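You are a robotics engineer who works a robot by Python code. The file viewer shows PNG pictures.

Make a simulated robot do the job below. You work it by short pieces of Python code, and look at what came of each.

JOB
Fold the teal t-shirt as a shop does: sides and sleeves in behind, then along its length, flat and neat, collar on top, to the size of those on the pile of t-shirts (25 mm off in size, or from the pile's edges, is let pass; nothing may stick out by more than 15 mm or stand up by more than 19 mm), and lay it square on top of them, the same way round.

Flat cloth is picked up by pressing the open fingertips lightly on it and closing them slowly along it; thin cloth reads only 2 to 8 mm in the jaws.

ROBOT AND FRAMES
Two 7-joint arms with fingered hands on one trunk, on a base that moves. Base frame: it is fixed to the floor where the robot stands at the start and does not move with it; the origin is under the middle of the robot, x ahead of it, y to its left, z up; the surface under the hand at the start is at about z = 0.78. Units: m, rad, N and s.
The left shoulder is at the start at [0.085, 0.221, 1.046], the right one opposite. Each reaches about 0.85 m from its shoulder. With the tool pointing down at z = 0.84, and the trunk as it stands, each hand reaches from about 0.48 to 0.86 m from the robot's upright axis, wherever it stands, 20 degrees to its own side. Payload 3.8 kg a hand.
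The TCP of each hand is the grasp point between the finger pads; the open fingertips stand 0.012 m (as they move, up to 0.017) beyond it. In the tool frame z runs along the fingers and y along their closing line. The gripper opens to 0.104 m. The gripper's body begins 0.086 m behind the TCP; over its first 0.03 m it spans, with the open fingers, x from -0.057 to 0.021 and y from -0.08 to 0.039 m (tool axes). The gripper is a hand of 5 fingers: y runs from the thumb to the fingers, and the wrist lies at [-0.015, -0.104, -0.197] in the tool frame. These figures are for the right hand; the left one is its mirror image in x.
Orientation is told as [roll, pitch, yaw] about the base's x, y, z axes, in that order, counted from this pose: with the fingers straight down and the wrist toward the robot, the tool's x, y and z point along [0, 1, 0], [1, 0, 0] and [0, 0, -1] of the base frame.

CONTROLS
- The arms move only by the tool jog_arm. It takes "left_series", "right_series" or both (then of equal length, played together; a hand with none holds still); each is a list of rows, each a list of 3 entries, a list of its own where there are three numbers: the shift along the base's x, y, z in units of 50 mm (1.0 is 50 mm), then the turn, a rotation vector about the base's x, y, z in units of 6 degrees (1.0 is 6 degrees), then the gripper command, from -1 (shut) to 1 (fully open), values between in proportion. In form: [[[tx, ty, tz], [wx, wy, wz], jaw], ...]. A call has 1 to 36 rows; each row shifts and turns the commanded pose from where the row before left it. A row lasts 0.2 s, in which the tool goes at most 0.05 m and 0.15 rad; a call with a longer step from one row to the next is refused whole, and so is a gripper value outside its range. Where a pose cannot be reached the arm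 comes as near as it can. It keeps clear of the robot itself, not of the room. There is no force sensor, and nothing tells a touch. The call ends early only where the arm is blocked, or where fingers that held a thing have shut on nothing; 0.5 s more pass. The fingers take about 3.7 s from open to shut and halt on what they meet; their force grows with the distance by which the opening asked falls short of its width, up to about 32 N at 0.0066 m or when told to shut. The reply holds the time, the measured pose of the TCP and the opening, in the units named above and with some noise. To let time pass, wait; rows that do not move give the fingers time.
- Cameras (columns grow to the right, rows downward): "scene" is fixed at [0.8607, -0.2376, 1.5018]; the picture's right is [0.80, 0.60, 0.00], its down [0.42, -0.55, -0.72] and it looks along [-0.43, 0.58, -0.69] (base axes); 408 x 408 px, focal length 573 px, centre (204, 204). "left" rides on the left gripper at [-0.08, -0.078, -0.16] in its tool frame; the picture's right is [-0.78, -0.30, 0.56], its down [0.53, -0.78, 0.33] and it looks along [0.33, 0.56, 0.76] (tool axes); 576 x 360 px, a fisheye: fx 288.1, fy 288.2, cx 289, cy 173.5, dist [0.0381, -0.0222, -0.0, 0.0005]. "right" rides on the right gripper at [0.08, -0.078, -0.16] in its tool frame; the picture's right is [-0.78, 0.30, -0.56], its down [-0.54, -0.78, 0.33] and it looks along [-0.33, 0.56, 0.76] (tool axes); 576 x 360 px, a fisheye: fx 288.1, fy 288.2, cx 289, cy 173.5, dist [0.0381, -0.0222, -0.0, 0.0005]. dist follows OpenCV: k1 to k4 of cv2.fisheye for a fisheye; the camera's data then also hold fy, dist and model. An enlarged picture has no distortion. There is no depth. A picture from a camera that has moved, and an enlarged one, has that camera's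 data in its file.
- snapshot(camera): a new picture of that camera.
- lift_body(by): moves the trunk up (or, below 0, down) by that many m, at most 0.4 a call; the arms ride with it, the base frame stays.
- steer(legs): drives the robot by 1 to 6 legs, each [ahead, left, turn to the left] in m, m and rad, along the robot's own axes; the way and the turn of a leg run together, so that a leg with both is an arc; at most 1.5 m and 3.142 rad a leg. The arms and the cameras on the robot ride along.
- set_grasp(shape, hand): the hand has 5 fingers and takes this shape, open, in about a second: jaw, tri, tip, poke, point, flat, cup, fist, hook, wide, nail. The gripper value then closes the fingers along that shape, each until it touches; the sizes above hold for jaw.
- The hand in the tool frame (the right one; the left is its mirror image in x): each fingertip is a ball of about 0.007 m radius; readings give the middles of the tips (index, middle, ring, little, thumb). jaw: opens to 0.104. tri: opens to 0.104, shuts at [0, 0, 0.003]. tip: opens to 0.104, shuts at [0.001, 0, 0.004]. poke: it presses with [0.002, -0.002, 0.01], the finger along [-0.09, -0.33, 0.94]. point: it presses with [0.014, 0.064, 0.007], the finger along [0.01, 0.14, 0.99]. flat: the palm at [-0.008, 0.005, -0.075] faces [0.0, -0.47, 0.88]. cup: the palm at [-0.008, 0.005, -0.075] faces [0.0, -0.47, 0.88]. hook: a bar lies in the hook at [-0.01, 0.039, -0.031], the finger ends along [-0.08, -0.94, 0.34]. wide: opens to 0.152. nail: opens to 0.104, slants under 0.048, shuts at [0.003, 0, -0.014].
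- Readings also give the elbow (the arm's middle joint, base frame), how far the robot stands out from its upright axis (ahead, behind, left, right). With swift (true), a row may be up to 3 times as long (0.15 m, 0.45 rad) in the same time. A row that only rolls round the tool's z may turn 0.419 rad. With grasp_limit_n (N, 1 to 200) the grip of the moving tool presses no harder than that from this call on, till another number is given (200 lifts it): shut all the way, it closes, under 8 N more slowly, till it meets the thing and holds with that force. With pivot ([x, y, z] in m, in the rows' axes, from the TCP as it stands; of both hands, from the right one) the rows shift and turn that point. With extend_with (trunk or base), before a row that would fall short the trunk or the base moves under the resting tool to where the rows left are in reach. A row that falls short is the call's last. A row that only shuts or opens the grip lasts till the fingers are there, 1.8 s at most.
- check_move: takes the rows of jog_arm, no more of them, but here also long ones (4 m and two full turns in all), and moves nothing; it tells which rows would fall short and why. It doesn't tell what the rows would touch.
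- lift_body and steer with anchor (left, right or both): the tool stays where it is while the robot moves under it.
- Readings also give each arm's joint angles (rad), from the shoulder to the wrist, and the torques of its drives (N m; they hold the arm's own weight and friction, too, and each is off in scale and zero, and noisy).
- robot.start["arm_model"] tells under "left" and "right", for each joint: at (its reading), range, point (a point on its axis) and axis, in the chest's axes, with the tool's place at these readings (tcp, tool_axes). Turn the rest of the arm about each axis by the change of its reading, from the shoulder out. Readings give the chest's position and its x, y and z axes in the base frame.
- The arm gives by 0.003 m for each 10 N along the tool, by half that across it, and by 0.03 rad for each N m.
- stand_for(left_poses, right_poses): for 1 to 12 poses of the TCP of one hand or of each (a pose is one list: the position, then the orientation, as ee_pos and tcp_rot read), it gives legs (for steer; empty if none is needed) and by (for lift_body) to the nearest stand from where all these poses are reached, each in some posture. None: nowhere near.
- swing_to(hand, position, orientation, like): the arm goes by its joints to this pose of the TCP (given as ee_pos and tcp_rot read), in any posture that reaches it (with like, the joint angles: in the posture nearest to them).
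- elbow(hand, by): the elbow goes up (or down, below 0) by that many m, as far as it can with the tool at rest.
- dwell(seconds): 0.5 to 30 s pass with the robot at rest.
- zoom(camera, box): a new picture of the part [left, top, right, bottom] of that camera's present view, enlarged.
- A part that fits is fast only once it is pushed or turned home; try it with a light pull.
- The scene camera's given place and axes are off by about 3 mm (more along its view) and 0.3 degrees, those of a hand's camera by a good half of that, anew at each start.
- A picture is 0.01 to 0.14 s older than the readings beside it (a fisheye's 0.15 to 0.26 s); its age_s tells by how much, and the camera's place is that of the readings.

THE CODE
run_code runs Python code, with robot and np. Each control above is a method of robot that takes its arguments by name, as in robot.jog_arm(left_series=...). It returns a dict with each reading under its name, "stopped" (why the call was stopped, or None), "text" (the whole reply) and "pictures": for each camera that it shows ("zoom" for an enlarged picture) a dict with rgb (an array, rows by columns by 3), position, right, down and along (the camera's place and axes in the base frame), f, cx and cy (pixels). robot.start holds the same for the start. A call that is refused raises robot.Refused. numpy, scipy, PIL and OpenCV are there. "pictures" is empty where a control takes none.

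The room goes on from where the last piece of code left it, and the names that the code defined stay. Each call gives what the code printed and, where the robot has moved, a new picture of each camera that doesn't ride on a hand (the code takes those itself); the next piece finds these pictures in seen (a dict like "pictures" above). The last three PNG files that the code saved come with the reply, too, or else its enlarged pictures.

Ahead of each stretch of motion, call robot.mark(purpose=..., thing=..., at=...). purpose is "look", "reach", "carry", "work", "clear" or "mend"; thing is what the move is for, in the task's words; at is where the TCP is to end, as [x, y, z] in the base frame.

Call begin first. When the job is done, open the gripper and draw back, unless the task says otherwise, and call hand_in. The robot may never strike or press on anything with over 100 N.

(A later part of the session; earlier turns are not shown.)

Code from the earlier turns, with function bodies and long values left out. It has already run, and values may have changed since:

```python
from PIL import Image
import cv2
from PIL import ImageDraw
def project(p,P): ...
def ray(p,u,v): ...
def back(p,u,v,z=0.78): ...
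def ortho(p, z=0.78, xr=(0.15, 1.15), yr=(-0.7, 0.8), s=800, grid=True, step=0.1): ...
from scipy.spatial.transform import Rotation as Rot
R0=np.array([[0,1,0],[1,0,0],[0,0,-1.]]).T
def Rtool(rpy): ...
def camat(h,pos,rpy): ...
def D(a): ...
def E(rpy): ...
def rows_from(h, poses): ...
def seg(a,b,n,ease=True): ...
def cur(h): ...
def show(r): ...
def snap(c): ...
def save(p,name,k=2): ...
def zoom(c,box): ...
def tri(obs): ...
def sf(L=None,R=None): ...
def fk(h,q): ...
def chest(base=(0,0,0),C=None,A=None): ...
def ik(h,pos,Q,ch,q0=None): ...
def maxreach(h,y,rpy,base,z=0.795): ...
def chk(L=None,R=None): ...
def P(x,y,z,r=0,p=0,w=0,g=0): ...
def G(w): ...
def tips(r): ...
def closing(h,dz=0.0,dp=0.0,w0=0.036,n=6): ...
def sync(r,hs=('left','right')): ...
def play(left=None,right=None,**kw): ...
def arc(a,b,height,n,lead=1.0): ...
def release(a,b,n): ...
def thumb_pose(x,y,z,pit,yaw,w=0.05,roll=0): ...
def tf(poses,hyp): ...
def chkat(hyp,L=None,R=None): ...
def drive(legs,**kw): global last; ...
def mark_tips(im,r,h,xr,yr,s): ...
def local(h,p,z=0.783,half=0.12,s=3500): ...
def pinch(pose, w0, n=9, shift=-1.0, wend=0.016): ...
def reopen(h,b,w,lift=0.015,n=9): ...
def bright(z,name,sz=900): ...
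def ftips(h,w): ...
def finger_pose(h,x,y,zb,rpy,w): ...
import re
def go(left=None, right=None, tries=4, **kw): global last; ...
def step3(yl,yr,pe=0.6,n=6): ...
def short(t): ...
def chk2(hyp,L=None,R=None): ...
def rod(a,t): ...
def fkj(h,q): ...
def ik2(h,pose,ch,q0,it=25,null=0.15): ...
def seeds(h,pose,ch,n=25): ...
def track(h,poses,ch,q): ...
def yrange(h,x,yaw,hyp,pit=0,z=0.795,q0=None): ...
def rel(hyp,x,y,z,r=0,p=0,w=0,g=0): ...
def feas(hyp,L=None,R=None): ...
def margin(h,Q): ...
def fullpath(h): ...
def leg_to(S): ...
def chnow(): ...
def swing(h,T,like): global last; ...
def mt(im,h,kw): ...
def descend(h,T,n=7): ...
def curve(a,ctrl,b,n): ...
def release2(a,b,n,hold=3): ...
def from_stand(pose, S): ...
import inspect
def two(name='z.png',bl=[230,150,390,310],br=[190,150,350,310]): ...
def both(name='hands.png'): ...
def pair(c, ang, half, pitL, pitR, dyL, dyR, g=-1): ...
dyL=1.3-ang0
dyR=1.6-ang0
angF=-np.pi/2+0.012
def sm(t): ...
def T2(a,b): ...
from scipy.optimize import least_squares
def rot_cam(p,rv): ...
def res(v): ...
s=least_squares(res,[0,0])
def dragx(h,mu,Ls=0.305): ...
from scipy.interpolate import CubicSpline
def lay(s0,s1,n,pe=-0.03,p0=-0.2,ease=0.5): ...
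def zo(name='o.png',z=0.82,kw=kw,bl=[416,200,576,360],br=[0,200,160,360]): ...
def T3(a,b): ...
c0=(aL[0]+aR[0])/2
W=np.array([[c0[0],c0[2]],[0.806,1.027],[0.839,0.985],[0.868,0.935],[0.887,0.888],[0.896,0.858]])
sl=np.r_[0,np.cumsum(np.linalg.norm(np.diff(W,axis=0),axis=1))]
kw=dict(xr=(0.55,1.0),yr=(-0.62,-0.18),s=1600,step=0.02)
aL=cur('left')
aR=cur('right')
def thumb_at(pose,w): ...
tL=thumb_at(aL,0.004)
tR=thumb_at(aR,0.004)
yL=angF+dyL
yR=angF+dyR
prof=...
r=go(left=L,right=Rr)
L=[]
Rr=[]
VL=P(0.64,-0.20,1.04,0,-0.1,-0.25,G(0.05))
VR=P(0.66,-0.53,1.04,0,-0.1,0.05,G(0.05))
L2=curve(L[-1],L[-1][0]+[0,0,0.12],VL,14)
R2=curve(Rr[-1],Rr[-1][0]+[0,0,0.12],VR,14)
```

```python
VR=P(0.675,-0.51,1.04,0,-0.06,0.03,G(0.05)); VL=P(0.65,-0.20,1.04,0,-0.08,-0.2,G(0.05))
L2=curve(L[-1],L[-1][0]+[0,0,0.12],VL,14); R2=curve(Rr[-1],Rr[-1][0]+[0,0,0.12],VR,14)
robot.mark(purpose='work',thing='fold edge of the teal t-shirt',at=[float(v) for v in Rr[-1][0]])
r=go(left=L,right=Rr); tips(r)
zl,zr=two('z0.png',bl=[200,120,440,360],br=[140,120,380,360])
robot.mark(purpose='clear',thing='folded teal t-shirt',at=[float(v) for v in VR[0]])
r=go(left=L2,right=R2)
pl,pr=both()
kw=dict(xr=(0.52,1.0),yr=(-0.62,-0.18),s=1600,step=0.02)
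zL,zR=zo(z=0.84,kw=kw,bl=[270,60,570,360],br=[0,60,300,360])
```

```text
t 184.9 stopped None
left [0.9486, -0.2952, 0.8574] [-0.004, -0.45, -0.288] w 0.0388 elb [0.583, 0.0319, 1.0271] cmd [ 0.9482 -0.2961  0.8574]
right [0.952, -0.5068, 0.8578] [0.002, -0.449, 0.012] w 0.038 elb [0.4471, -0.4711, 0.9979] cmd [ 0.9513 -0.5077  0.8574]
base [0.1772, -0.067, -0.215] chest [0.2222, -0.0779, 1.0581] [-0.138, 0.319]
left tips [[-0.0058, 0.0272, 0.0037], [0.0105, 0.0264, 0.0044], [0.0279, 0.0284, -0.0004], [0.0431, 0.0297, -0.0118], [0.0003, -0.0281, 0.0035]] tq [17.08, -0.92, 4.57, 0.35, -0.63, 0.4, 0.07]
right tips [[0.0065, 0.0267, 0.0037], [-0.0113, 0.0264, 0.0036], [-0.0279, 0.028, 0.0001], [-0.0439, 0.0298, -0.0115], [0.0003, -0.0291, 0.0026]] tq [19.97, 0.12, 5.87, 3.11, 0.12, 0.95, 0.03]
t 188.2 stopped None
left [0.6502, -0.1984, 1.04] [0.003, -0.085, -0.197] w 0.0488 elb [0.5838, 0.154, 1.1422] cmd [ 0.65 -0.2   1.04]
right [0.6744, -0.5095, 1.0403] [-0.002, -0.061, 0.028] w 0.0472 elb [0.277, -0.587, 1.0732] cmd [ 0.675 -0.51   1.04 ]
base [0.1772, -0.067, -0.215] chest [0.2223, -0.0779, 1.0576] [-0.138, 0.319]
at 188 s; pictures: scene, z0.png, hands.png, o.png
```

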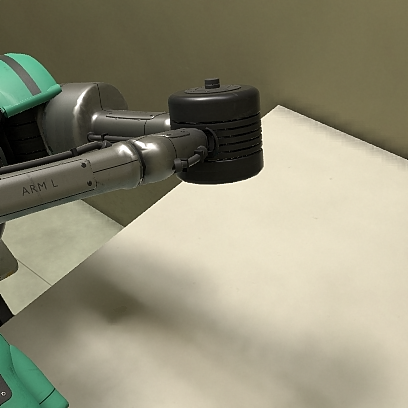

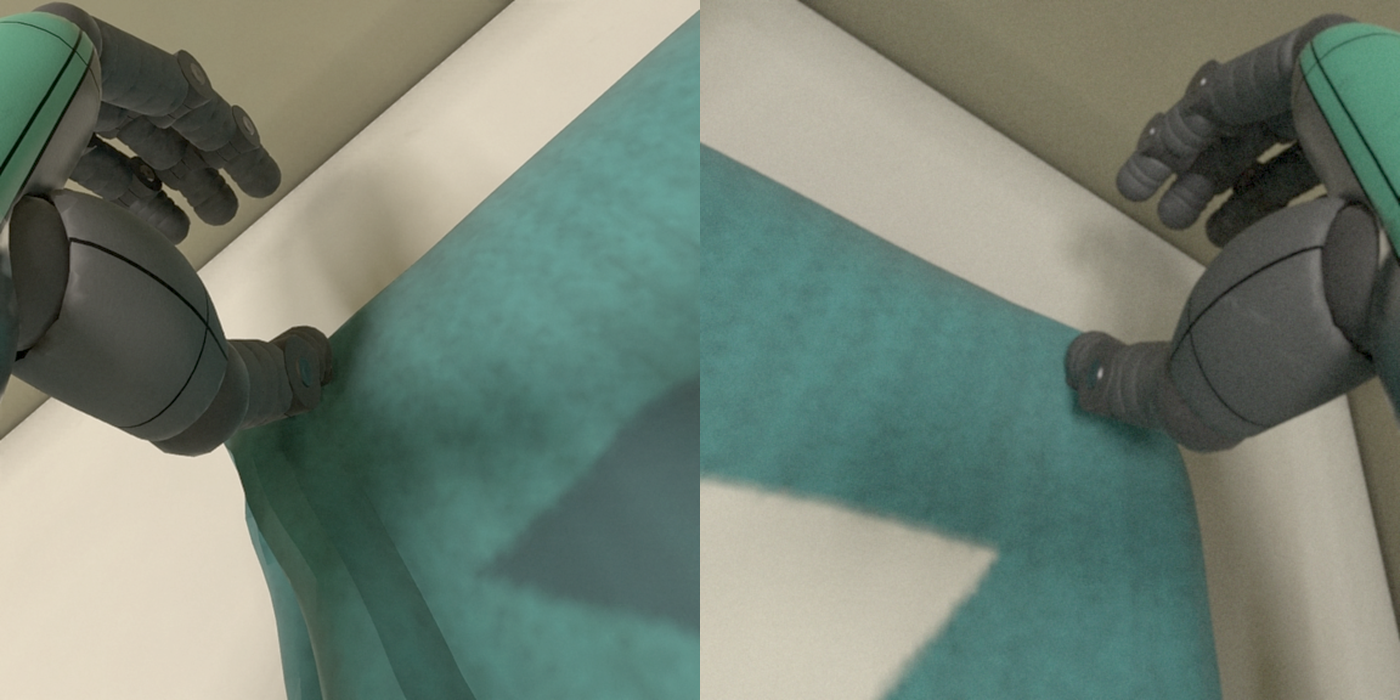

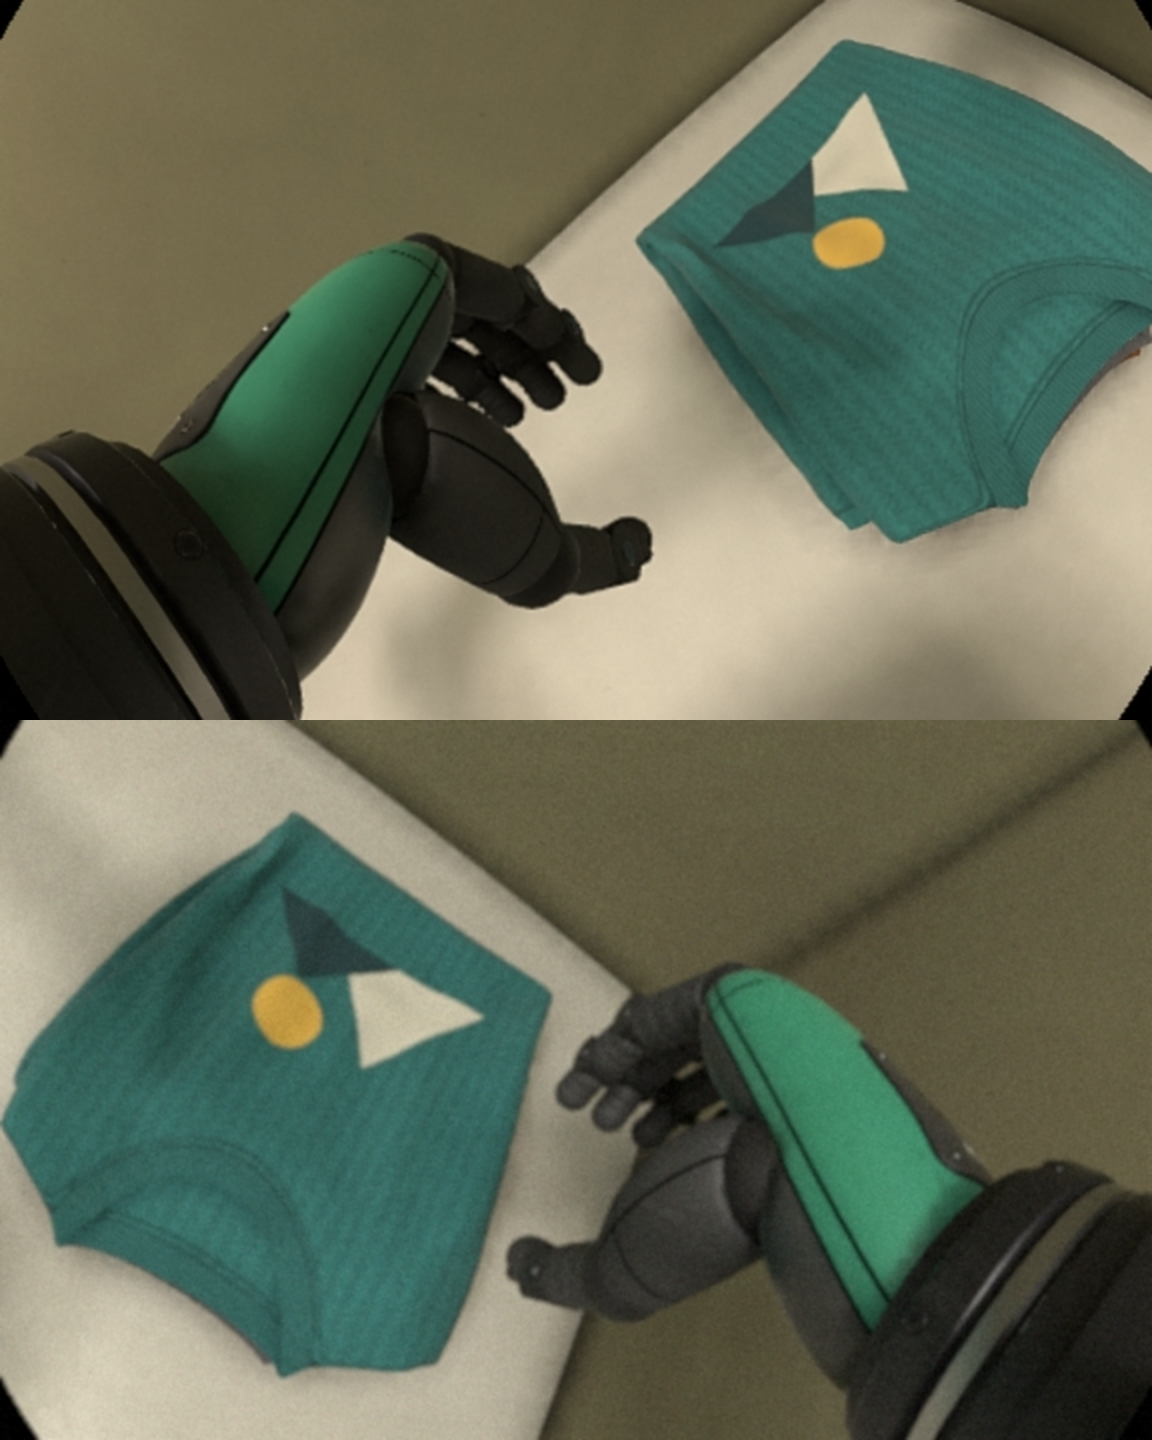

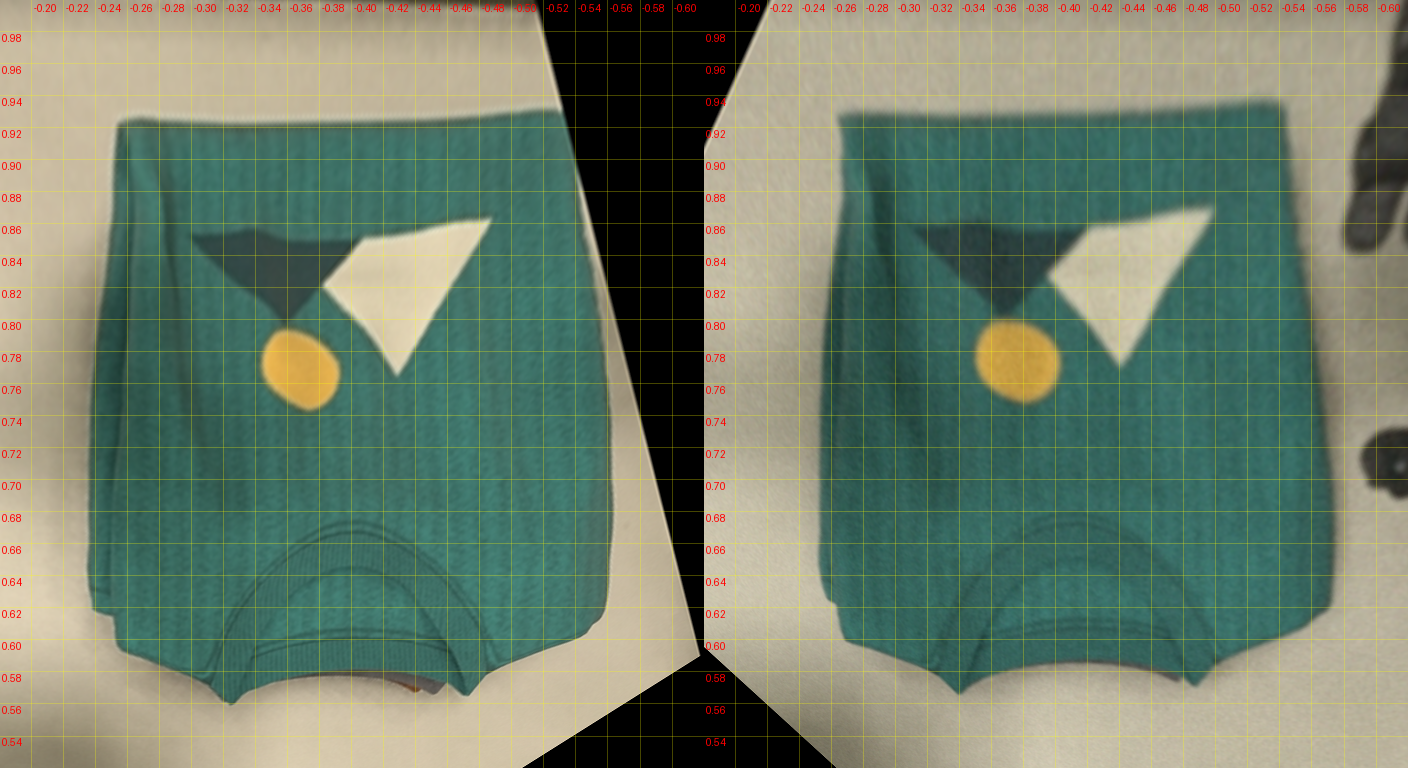

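```python
def tiles(h,pts,half=55):
    out=[]; p=snap(h)
    for X in pts:
        u,v,ok=project(p,np.array([X]))
        u=float(np.clip(u[0],half,576-half)); v=float(np.clip(v[0],half,360-half))
        out.append(zoom(h,[int(u-half),int(v-half),int(u+half),int(v+half)]))
    return out
pts=[[x,y,0.84] for x in (0.62,0.74,0.87) for y in (-0.29,-0.40,-0.52)]
TLs=tiles('left',pts); TRs=tiles('right',pts)
def mosaic(Ts,z,xr,yr,s):
    H=int((xr[1]-xr[0])*s); W_=int((yr[1]-yr[0])*s)
    X=xr[1]-(np.arange(H)+.5)/s; Y=yr[1]-(np.arange(W_)+.5)/s
    XX,YY=np.meshgrid(X,Y,indexing='ij'); ZZ=np.full_like(XX,z) if np.isscalar(z) else z
    acc=np.zeros((H,W_,3),np.float32); wt=np.zeros((H,W_),np.float32)
    for p in Ts:
        u,v,ok=project(p,np.stack([XX,YY,ZZ],-1)); h_,w_=p['rgb'].shape[:2]
        w=np.clip(np.minimum(np.minimum(u,w_-u),np.minimum(v,h_-v))/60,0,1)*ok
        im=cv2.remap(p['rgb'],(u-.5).astype(np.float32),(v-.5).astype(np.float32),cv2.INTER_LINEAR).astype(np.float32)
        acc+=im*w[...,None].astype(np.float32); wt+=w
    return acc/np.maximum(wt,1e-6)[...,None],wt>0
xr=(0.54,0.96); yr=(-0.60,-0.21)
a,_=mosaic(TLs,0.84,xr,yr,2000); b,_=mosaic(TRs,0.84,xr,yr,2000)
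Image.fromarray(np.clip((np.hstack([a,b])/255)**0.7*255,0,255).astype(np.uint8)).save('m.png')
ortho(robot.start['pictures']['scene'],z=0.783,xr=(0.25,1.15),yr=(-0.3,0.75),s=900,step=0.1).save('start.png')
print(TLs[0]['position'],TRs[0]['position'])
import os
print(sorted(f for f in os.listdir('.') if f.endswith('.png')))
```

```text
[ 0.5446 -0.2597  1.1915] [ 0.5845 -0.4322  1.1964]
['a.png', 'b.png', 'hands.png', 'l.png', 'l2.png', 'left0.png', 'm.png', 'o.png', 'o_left.png', 'o_r1.png', 'o_right.png', 'o_scene.png', 'plan.png', 'r.png', 'r1.png', 'r2.png', 'r3.png', 'right0.png', 's.png', 'scene.png', 'scene0.png', 'so.png', 'start.png', 'z.png', 'z0.png', 'z1.png', 'z2.png', 'z3.png', 'zf.png', 'zl.png', 'zr.png']
at 188 s; pictures: m.png, start.png
```

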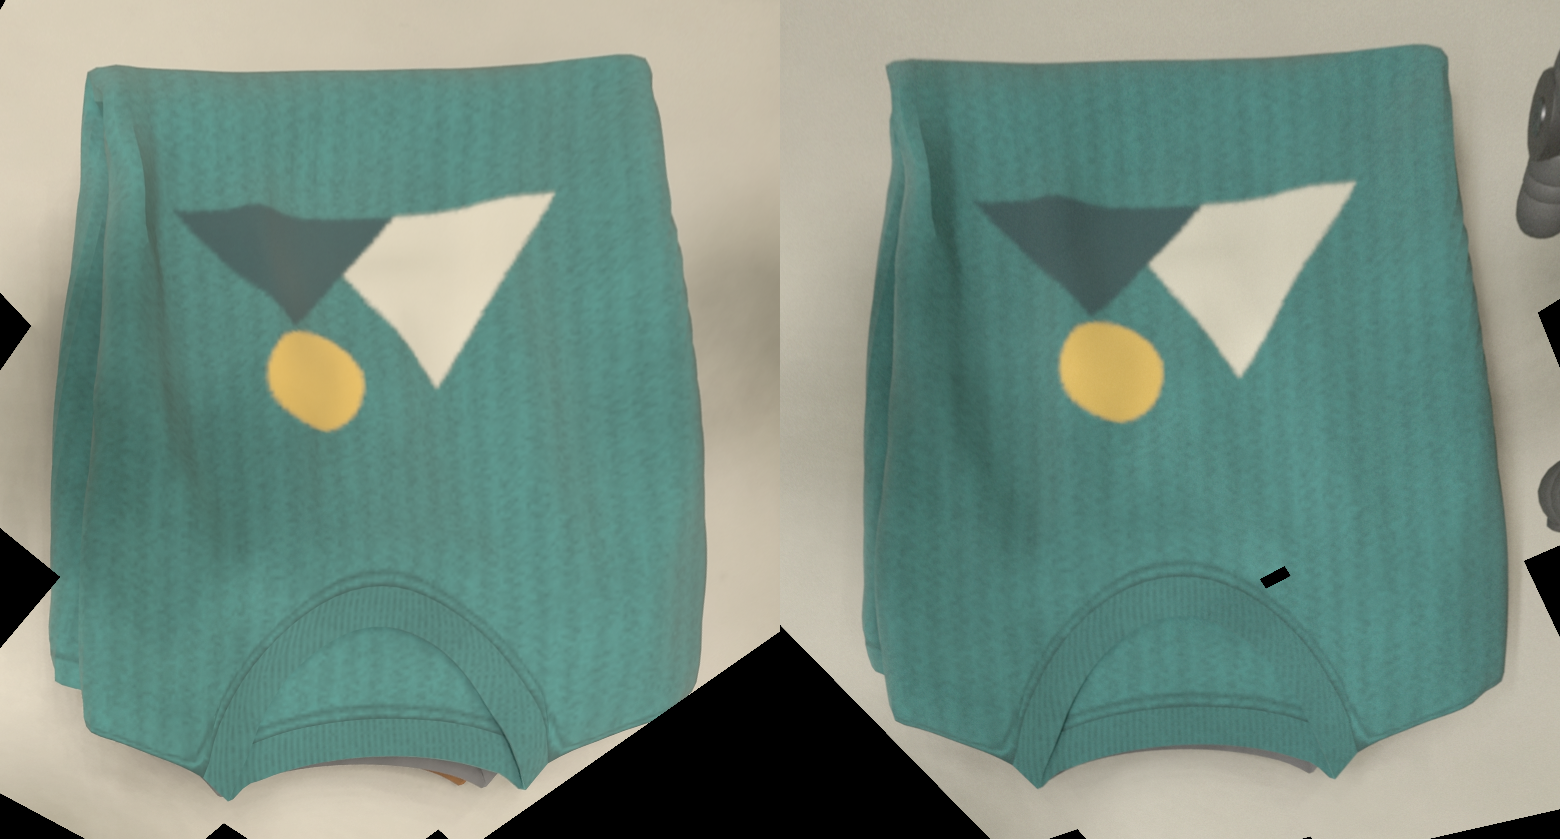

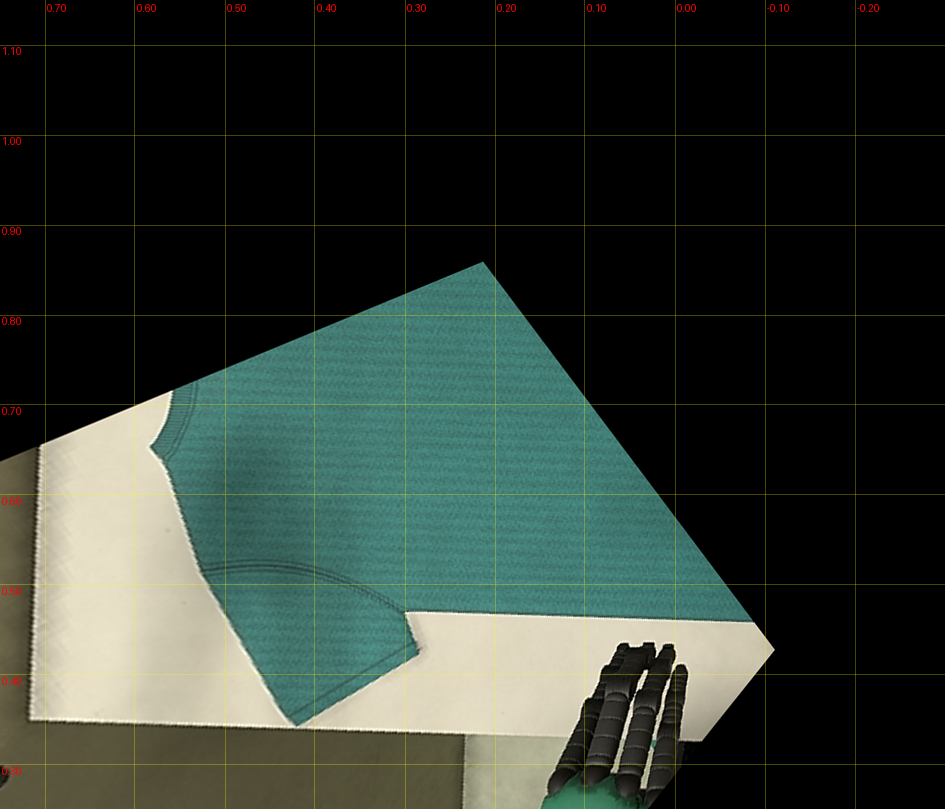

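```python
from scipy import ndimage as ndi
def px2w(u,v,xr,yr,s): return np.array([xr[1]-v/s,yr[1]-u/s])
# matched points in the two mosaics (z=0.84): (left u,v),(right u,v)
M=[((174,211),(974-780,202)),((557,192),(1357-780,181)),((437,389),(1240-780,379)),((343,274),(1147-780,264)),((229,800),(1039-780,788)),((524,789),(1334-780,778)),((380,628),(1181-780,618))]
cL=TLs[0]['position']; cR=TRs[0]['position']
def rays(a,b):
    A=np.r_[px2w(*a,xr,yr,2000),0.84]-cL; B=np.r_[px2w(*b,xr,yr,2000),0.84]-cR
    return A/np.linalg.norm(A),B/np.linalg.norm(B)
def tri2(dA,dB,cA,cB):
    t=np.linalg.lstsq(np.c_[dA,-dB],cB-cA,rcond=None)[0]; P1=cA+t[0]*dA; P2=cB+t[1]*dB
    return (P1+P2)/2,(P1-P2)@np.cross(dA,dB)/np.linalg.norm(np.cross(dA,dB))
for a,b in M+[((484,788),(1312-780,772))]:
    dA,dB=rays(a,b); X,e=tri2(dA,dB,cL,cR)
    dA2=Rot.from_rotvec([s.x[0],s.x[1],0]).apply(dA); dB2=Rot.from_rotvec([-s.x[0],-s.x[1],0]).apply(dB); X2,e2=tri2(dA2,dB2,cL,cR)
    print(np.round(X,4),round(e,4),'| corrected',np.round(X2,4),round(e2,4))
```

```text
[ 0.8756 -0.2993  0.8173] -0.0015 | corrected [ 0.863  -0.3012  0.8333] 0.0028
[ 0.8849 -0.5025  0.8188] -0.0025 | corrected [ 0.8693 -0.4952  0.838 ] 0.0038
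[ 0.7827 -0.4408  0.8145] -0.002 | corrected [ 0.773  -0.4368  0.8322] 0.0027
[ 0.8453 -0.3908  0.8132] -0.0017 | corrected [ 0.8334 -0.389   0.8303] 0.0032
[ 0.5629 -0.3307  0.805 ] -0.0027 | corrected [ 0.5629 -0.3312  0.8217] 0.0006
[ 0.5686 -0.4925  0.8055] -0.0022 | corrected [ 0.5685 -0.4861  0.8241] 0.001
[ 0.6542 -0.4093  0.8162] -0.0026 | corrected [ 0.6505 -0.4068  0.8326] 0.001
[ 0.5709 -0.4834  0.7819] -0.0028 | corrected [ 0.5706 -0.4772  0.8022] 0.0006
at 188 s; pictures: none, as the robot has not moved
```

```python
MM=M+[((484,788),(1312-780,772))]
def resid(v):
    o=[]
    for a,b in MM:
        dA,dB=rays(a,b); X,e=tri2(Rot.from_rotvec(v).apply(dA),Rot.from_rotvec(-v).apply(dB),cL,cR); o.append(e)
    o.append((X[2]-0.804)*0.3)
    return np.r_[o,(v-np.array([s.x[0],s.x[1],0]))*0.02]
f=least_squares(resid,[s.x[0],s.x[1],0]); print(np.degrees(f.x),np.round(f.fun,4))
TLc=[rot_cam(p,f.x) for p in TLs]; TRc=[rot_cam(p,-f.x) for p in TRs]
def sweep(TA,TB,xr,yr,zs,s=1500,win=9):
    sc=[]
    for z in zs:
        a,ma=mosaic(TA,z,xr,yr,s); b,mb=mosaic(TB,z,xr,yr,s)
        def hp(i):
            g=np.log(i[...,1]+0.5*i[...,2]+0.5*i[...,0]+5); return np.clip(ndi.gaussian_filter(g,1.0)-ndi.gaussian_filter(g,5),-0.04,0.04)
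        a=hp(a); b=hp(b); F=lambda x: ndi.gaussian_filter(x,win)
        sc.append(F(a*b)/np.sqrt(F(a*a)*F(b*b)+1e-12)*(ma&mb))
    sc=np.array(sc); k=sc.argmax(0)
    return np.array(zs)[k],sc.max(0),sc
zs=np.arange(0.805,0.875,0.0015)
Z,Cf,SC=sweep(TLc,TRc,xr,yr,zs,s=1500,win=8)
def showZ(Z,Cf,TA,xr,yr,s,name,lo=0.81,hi=0.865,th=0.3):
    col=cv2.applyColorMap(np.clip((Z-lo)/(hi-lo)*255,0,255).astype(np.uint8),cv2.COLORMAP_JET)[...,::-1].copy(); col[Cf<th]=0
    a,_=mosaic(TA,ndi.median_filter(np.where(Cf>th,Z,0.83),15),xr,yr,s)
    im=Image.fromarray(np.hstack([col,np.clip((a/255)**0.7*255,0,255).astype(np.uint8)])); d=ImageDraw.Draw(im,'RGBA'); Wd=col.shape[1]
    for x in np.arange(np.ceil(xr[0]/0.05)*0.05,xr[1],0.05):
        r_=(xr[1]-x)*s; d.line([(0,r_),(2*Wd,r_)],fill=(255,255,255,70)); d.text((2,r_),f'{x:.2f}',fill=(255,255,255,255))
    for y in np.arange(np.ceil(yr[0]/0.05)*0.05,yr[1],0.05):
        for o in (0,Wd): c=(yr[1]-y)*s+o; d.line([(c,0),(c,col.shape[0])],fill=(255,255,255,70)); d.text((c+2,2),f'{y:.2f}',fill=(255,0,255,255))
    im.save(name)
showZ(Z,Cf,TLc,xr,yr,1500,'h.png')
np.set_printoptions(linewidth=200)
ys=np.arange(-0.25,-0.575,-0.02); print('     ',np.round(ys,2))
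for x in np.arange(0.92,0.57,-0.03):
    i=int((xr[1]-x)*1500); print(round(x,2),[int(round((Z[i,int((yr[1]-y)*1500)]-0.8)*1000)) if Cf[i,int((yr[1]-y)*1500)]>0.3 else None for y in ys])
```

```text
[-0.4974 -0.2507 -0.1088] [ 0.0008  0.0013  0.0005  0.0011 -0.0008 -0.0011 -0.0008 -0.0015 -0.0008 -0.      0.     -0.    ]
      [-0.25 -0.27 -0.29 -0.31 -0.33 -0.35 -0.37 -0.39 -0.41 -0.43 -0.45 -0.47 -0.49 -0.51 -0.53 -0.55 -0.57]
0.92 [24, 57, 51, 51, 51, 57, 56, 54, 57, 59, 62, 62, 65, 66, 48, 47, 74]
0.89 [21, 62, 66, 36, 65, 36, 30, 27, 69, 74, 68, 68, 66, 69, 51, 51, 66]
0.86 [24, 39, 38, 36, 36, 36, 33, 32, 24, 36, 24, 32, 35, 11, 53, 51, None]
0.83 [26, 42, 38, 33, 36, 38, 30, 30, 32, 60, 38, 38, 39, 45, 56, 53, 8]
0.8 [18, 44, 41, 35, 35, 41, 35, 33, 36, 36, 33, 41, 41, 44, 54, 51, 44]
0.77 [27, 24, 47, 35, 36, 42, 41, 36, 38, 35, 33, 39, 42, 42, 53, 51, 45]
0.74 [14, 47, 48, 38, 38, 45, 42, 39, 39, 35, 33, 39, 44, 44, 51, 24, 47]
0.71 [None, 44, 42, 42, 41, 47, 45, 42, 39, 36, 33, 36, 45, 45, 53, 24, 42]
0.68 [None, 44, 41, 44, 45, 47, 45, 44, 35, 33, None, 35, 45, 48, 53, 30, 38]
0.65 [None, 41, 41, 41, 42, 41, 42, 27, 26, 23, 30, 32, 44, 50, 51, 27, 33]
0.62 [26, 38, 33, 32, 32, 27, 21, 23, 23, 23, 23, 29, 35, 42, 44, None, None]
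0.59 [None, 21, 20, 27, 24, 29, 21, 6, 6, 6, 8, 8, 30, 33, 24, None, None]
at 188 s; pictures: h.png
```

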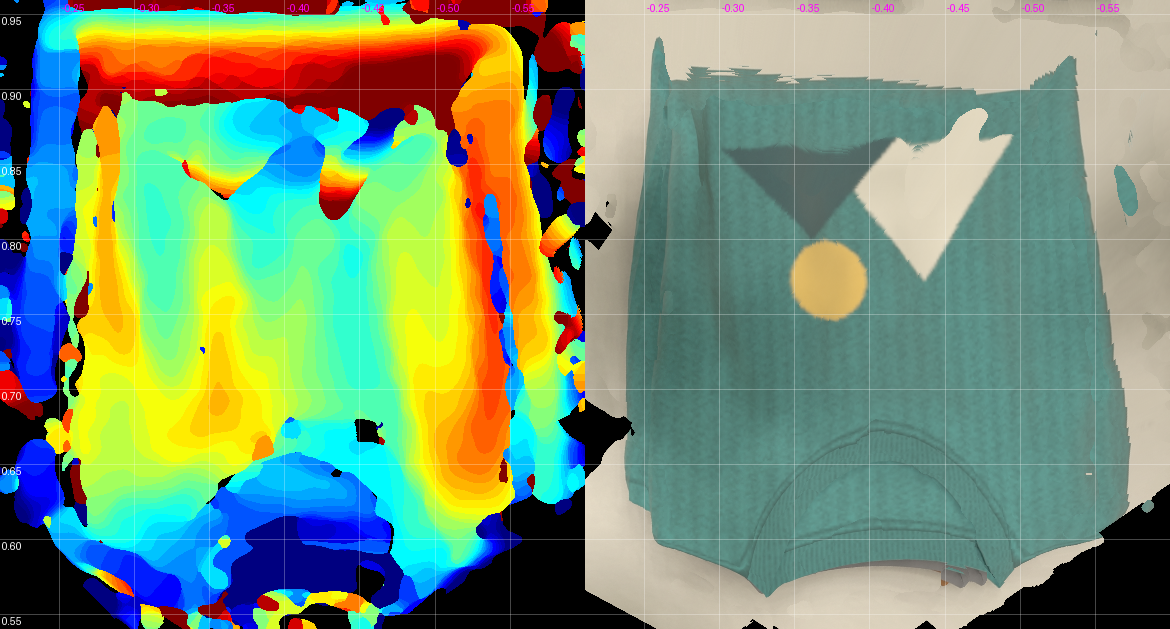

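```python
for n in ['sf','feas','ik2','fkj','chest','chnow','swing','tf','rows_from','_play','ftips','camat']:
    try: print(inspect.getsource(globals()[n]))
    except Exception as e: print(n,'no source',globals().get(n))
aL=cur('left'); aR=cur('right')
for pit in [0.0,0.1,0.17]:
    TL=P(0.925,-0.297,0.835,0,pit,-0.2,G(0.04)); TR=P(0.932,-0.506,0.835,0,pit,0.01,G(0.04))
    print(pit,chk(seg(aL,TL,10),seg(aR,TR,10)))
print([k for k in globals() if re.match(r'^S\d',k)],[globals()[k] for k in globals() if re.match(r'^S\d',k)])
```

```text
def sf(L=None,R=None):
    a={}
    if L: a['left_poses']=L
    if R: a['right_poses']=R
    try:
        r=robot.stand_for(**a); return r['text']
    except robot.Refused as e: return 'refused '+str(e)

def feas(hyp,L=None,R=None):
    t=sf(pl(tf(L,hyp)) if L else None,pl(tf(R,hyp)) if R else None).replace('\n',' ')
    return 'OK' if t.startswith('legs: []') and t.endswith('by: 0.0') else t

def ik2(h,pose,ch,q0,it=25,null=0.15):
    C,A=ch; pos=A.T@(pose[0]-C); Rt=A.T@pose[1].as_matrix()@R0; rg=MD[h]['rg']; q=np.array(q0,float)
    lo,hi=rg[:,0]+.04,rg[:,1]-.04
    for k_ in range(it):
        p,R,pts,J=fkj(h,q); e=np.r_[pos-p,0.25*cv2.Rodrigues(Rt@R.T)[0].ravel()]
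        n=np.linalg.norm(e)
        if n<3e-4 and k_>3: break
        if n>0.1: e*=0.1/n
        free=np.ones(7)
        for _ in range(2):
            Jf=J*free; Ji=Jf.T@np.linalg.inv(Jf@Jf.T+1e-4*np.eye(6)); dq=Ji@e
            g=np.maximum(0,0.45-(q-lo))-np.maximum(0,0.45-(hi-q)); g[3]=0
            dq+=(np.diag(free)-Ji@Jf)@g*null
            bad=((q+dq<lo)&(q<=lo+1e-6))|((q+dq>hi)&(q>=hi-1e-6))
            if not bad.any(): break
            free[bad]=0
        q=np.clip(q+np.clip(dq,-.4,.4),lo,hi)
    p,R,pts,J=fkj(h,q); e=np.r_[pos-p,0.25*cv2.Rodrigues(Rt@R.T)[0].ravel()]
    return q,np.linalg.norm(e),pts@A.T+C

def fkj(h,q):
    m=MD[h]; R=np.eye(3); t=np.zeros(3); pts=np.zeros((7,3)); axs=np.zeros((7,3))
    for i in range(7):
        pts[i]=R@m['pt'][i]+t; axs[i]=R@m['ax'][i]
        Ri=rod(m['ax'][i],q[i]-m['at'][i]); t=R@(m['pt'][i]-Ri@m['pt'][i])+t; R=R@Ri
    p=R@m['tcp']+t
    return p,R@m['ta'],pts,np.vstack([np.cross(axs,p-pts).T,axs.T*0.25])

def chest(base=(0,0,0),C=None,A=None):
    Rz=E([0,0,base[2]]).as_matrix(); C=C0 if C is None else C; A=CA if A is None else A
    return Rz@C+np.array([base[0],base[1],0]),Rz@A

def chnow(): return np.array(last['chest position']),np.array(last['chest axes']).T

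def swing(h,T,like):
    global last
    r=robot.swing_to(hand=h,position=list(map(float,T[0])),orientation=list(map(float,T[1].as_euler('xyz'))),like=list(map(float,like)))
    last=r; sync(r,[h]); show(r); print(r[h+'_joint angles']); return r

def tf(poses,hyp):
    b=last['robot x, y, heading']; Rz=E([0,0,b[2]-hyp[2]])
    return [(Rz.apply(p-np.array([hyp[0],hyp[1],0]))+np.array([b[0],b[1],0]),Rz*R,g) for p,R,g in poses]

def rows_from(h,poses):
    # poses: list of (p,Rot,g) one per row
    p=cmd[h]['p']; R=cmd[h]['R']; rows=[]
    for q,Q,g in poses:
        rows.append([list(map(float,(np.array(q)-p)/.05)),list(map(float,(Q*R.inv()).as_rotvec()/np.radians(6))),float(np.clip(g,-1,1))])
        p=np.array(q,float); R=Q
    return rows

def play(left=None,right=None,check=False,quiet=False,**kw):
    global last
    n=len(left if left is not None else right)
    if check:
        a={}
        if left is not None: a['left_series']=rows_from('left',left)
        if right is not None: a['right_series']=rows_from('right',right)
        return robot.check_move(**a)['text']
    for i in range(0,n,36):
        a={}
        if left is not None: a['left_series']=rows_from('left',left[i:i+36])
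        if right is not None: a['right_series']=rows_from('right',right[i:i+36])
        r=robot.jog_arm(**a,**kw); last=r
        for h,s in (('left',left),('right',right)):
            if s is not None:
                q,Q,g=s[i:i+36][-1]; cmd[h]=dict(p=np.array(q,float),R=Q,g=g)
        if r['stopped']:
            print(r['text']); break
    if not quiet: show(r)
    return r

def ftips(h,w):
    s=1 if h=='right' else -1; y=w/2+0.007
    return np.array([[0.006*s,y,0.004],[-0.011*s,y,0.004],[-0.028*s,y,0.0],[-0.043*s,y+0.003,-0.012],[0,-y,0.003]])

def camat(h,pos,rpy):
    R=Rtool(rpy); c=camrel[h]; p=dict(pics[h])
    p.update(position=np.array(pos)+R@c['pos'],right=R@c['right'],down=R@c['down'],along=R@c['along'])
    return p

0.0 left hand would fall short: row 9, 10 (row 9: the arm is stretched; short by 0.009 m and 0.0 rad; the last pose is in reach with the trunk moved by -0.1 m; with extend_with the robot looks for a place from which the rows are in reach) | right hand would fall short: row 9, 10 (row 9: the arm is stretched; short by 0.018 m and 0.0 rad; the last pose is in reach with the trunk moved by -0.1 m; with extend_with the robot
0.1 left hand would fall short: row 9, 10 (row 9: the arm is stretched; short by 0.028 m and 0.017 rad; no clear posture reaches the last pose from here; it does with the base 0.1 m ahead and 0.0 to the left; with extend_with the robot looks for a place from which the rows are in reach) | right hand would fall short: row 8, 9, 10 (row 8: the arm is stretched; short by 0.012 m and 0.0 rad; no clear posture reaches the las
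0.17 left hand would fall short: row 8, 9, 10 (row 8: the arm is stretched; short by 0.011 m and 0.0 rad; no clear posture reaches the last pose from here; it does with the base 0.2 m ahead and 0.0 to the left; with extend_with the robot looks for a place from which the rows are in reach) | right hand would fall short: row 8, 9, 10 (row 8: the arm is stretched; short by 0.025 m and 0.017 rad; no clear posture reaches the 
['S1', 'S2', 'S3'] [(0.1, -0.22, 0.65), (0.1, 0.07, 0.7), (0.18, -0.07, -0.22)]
at 188 s; pictures: scene
```

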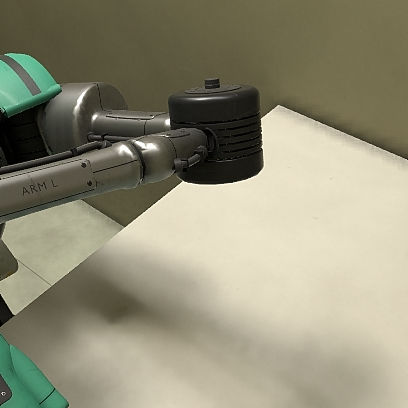

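```python
aL=cur('left'); aR=cur('right')
TL=P(0.885,-0.297,0.995,0,-0.05,-0.29,G(0.04)); TR=P(0.89,-0.506,0.995,0,-0.05,0.01,G(0.04))
L=seg(aL,TL,9); Rr=seg(aR,TR,9); print(chk(L,Rr))
robot.mark(purpose='mend',thing='teal t-shirt, too wide on the pile: take it back by its fold',at=[0.93,-0.506,0.835])
r=go(left=L,right=Rr)
r=robot.lift_body(by=-0.10); last=r; sync(r); show(r); print(r['stopped'],r['stands out'],r['chest axes'])
aL=cur('left'); aR=cur('right')
for pit in [0.0,0.05,0.1]:
    TL=P(0.923,-0.297,0.835,0,pit,-0.29,G(0.04)); TR=P(0.928,-0.506,0.835,0,pit,-0.05,G(0.04))
    print(pit,chk(seg(aL,TL,10),seg(aR,TR,10)))
kw=dict(xr=(0.8,1.0),yr=(-0.60,-0.22),s=1900,step=0.02)
zL,zR=zo(z=0.835,kw=kw,bl=[290,130,500,340],br=[80,130,290,340])
pl_,pr_=both()
```

```text
every row is in reach
t 190.6 stopped None
left [0.8849, -0.2955, 0.9948] [0.002, -0.054, -0.29] w 0.0402 elb [0.5459, -0.028, 1.111] cmd [ 0.885 -0.297  0.995]
right [0.8903, -0.5049, 0.9944] [0.0, -0.049, 0.009] w 0.0388 elb [0.47, -0.4309, 1.1029] cmd [ 0.89  -0.506  0.995]
base [0.1772, -0.067, -0.215] chest [0.2222, -0.0779, 1.0583] [-0.138, 0.319]
t 193.3 stopped the arm was blocked (the scanner: something stands in the trunk's way); the commanded pose is now the measured one
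left [0.8856, -0.2953, 0.9347] [-0.002, -0.056, -0.288] w 0.0402 elb [0.5979, -0.002, 1.002] cmd [ 0.8856 -0.2953  0.9347]
right [0.8905, -0.5054, 0.935] [0.0, -0.049, 0.009] w 0.0388 elb [0.4819, -0.4751, 0.987] cmd [ 0.8905 -0.5054  0.935 ]
base [0.1773, -0.067, -0.215] chest [0.2518, -0.0846, 0.9865] [-0.077, 0.379]
the arm was blocked (the scanner: something stands in the trunk's way); the commanded pose is now the measured one [0.85, 0.37, 0.35, 0.4] [[0.9097, -0.1979, -0.3651], [0.2126, 0.9771, 0.0001], [0.3568, -0.0777, 0.931]]
0.0 every row is in reach
0.05 left hand would fall short: row 8, 9, 10 (row 8: the arm is stretched; short by 0.009 m and 0.017 rad; the last pose is in reach with the trunk moved by -0.05 m; with extend_with the robot looks for a place from which the rows are in reach) | right hand would fall short: row 9 (row 9: the arm is stretched; short by 0.009 m and 0.017 rad; the last pose is in reach with the trunk moved by -0.05 m; with extend_with the 
0.1 left hand would fall short: row 6, 7, 8, 9, 10 (row 6: the arm is stretched; short by 0.004 m and 0.0 rad; no clear posture reaches the last pose from here; it does with the base 0.1 m ahead and 0.0 to the left; it does with the tool turned by [-0.157, -0.506, 0.0] rad about the base axes; with extend_with the robot looks for a place from which the rows are in reach) | right hand would fall short: row 7, 8, 9, 10 (ro
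at 193 s; pictures: scene, o.png, hands.png
```

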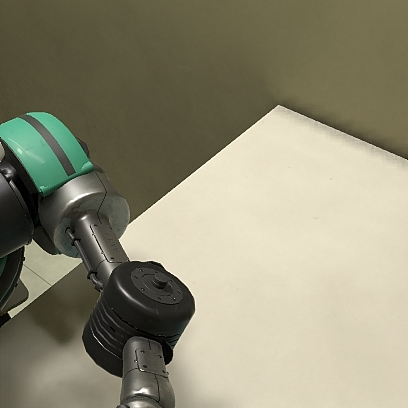

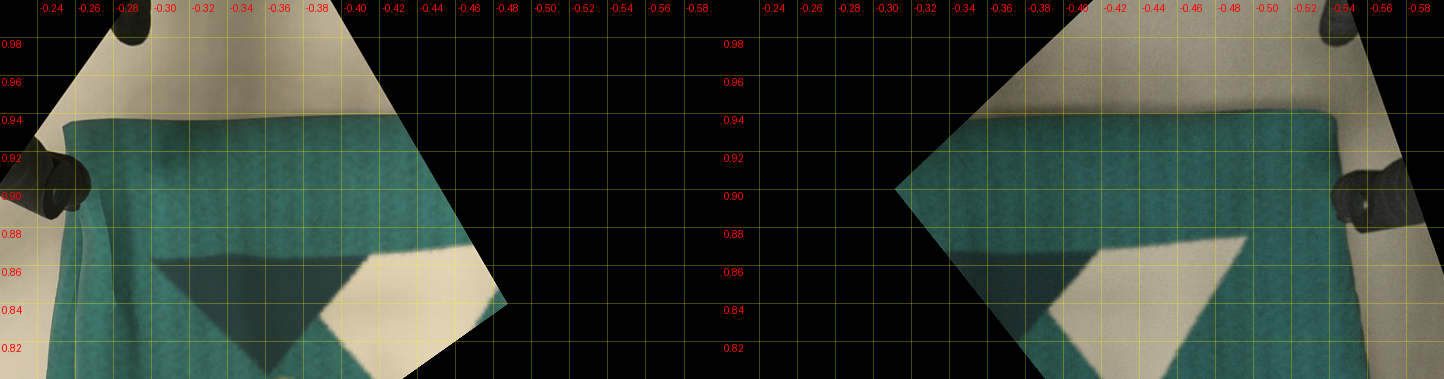

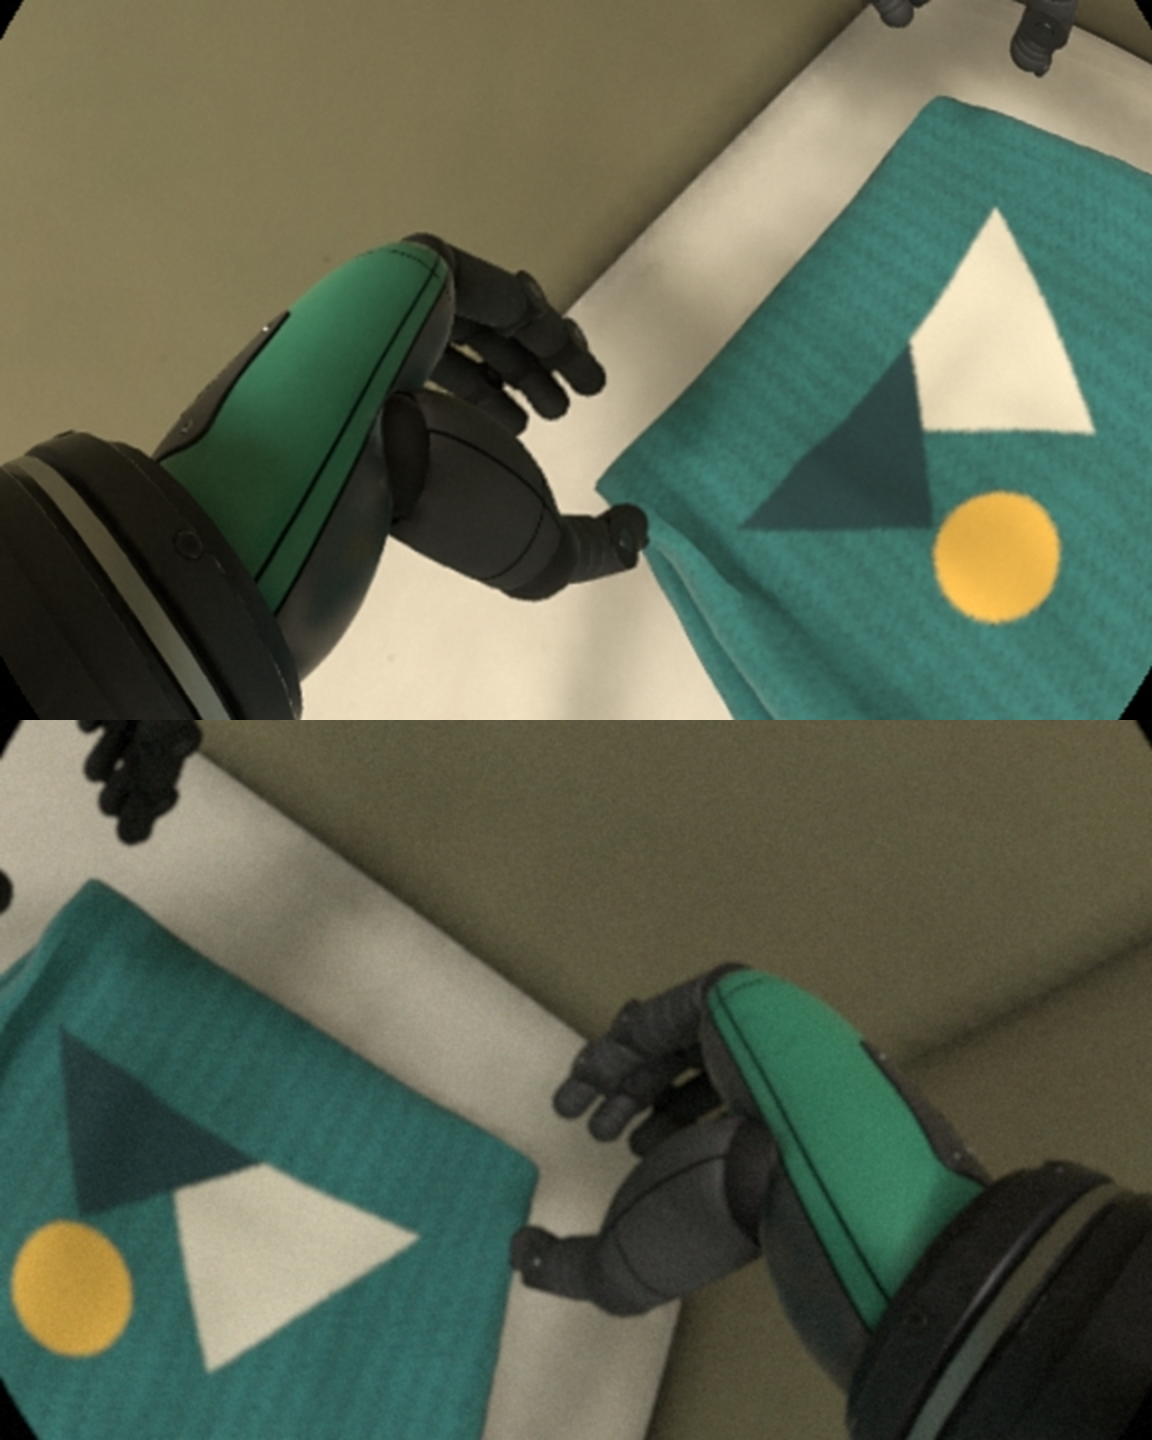

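```python
w0=0.036
TL=P(0.923,-0.298,0.8345,0,0.0,-0.29,G(w0)); TR=P(0.927,-0.506,0.8345,0,0.0,-0.05,G(w0))
L=descend('left',TL,9); Rr=descend('right',TR,9); t=chk(L,Rr); print(t)
if 'every row' in t:
    r=go(left=L,right=Rr); tips(r)
    zl,zr=two()
    pl_,pr_=both()
```

```text
left hand would fall short: row 6 (row 6: the arm is stretched; short by 0.006 m and 0.0 rad; another posture of the arm reaches the last pose; with extend_with the robot looks for a place from which the rows are in reach)
at 193 s; pictures: scene
```

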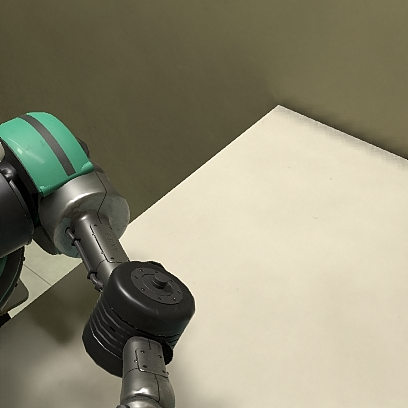

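```python
aL=cur('left'); aR=cur('right')
mL=P(0.922,-0.298,0.856,0,-0.07,-0.29,G(w0)); mR=P(0.926,-0.506,0.856,0,-0.07,-0.05,G(w0))
L=seg(aL,mL,6)+seg(mL,TL,3); Rr=seg(aR,mR,6)+seg(mR,TR,3); t=chk(L,Rr); print(t)
if 'every row' in t:
    r=go(left=L,right=Rr); tips(r)
    zl,zr=two()
    pl_,pr_=both()
```

```text
every row is in reach
t 195.6 stopped None
left [0.9206, -0.298, 0.8379] [-0.004, 0.003, -0.293] w 0.0356 elb [0.5631, -0.0579, 1.0028] cmd [ 0.923  -0.298   0.8345]
right [0.926, -0.5051, 0.8366] [-0.005, -0.002, -0.047] w 0.0338 elb [0.5078, -0.4299, 0.9782] cmd [ 0.927  -0.506   0.8345]
base [0.1772, -0.067, -0.215] chest [0.251, -0.0839, 0.9853] [-0.077, 0.379]
left tips [[-0.0062, 0.0252, 0.0032], [0.0119, 0.0253, 0.0036], [0.028, 0.0261, 0.0001], [0.0417, 0.0282, -0.0117], [0.0002, -0.0243, 0.0026]] tq [12.77, 0.69, 0.61, 2.27, -0.14, 0.06, -0.09]
right tips [[0.0067, 0.0255, 0.0044], [-0.0107, 0.025, 0.0044], [-0.0277, 0.0269, -0.0003], [-0.043, 0.0281, -0.0119], [-0.0013, -0.0255, 0.0024]] tq [18.22, -0.66, 2.49, 4.55, 0.01, 0.19, 0.02]
at 196 s; pictures: scene, z.png, hands.png
```

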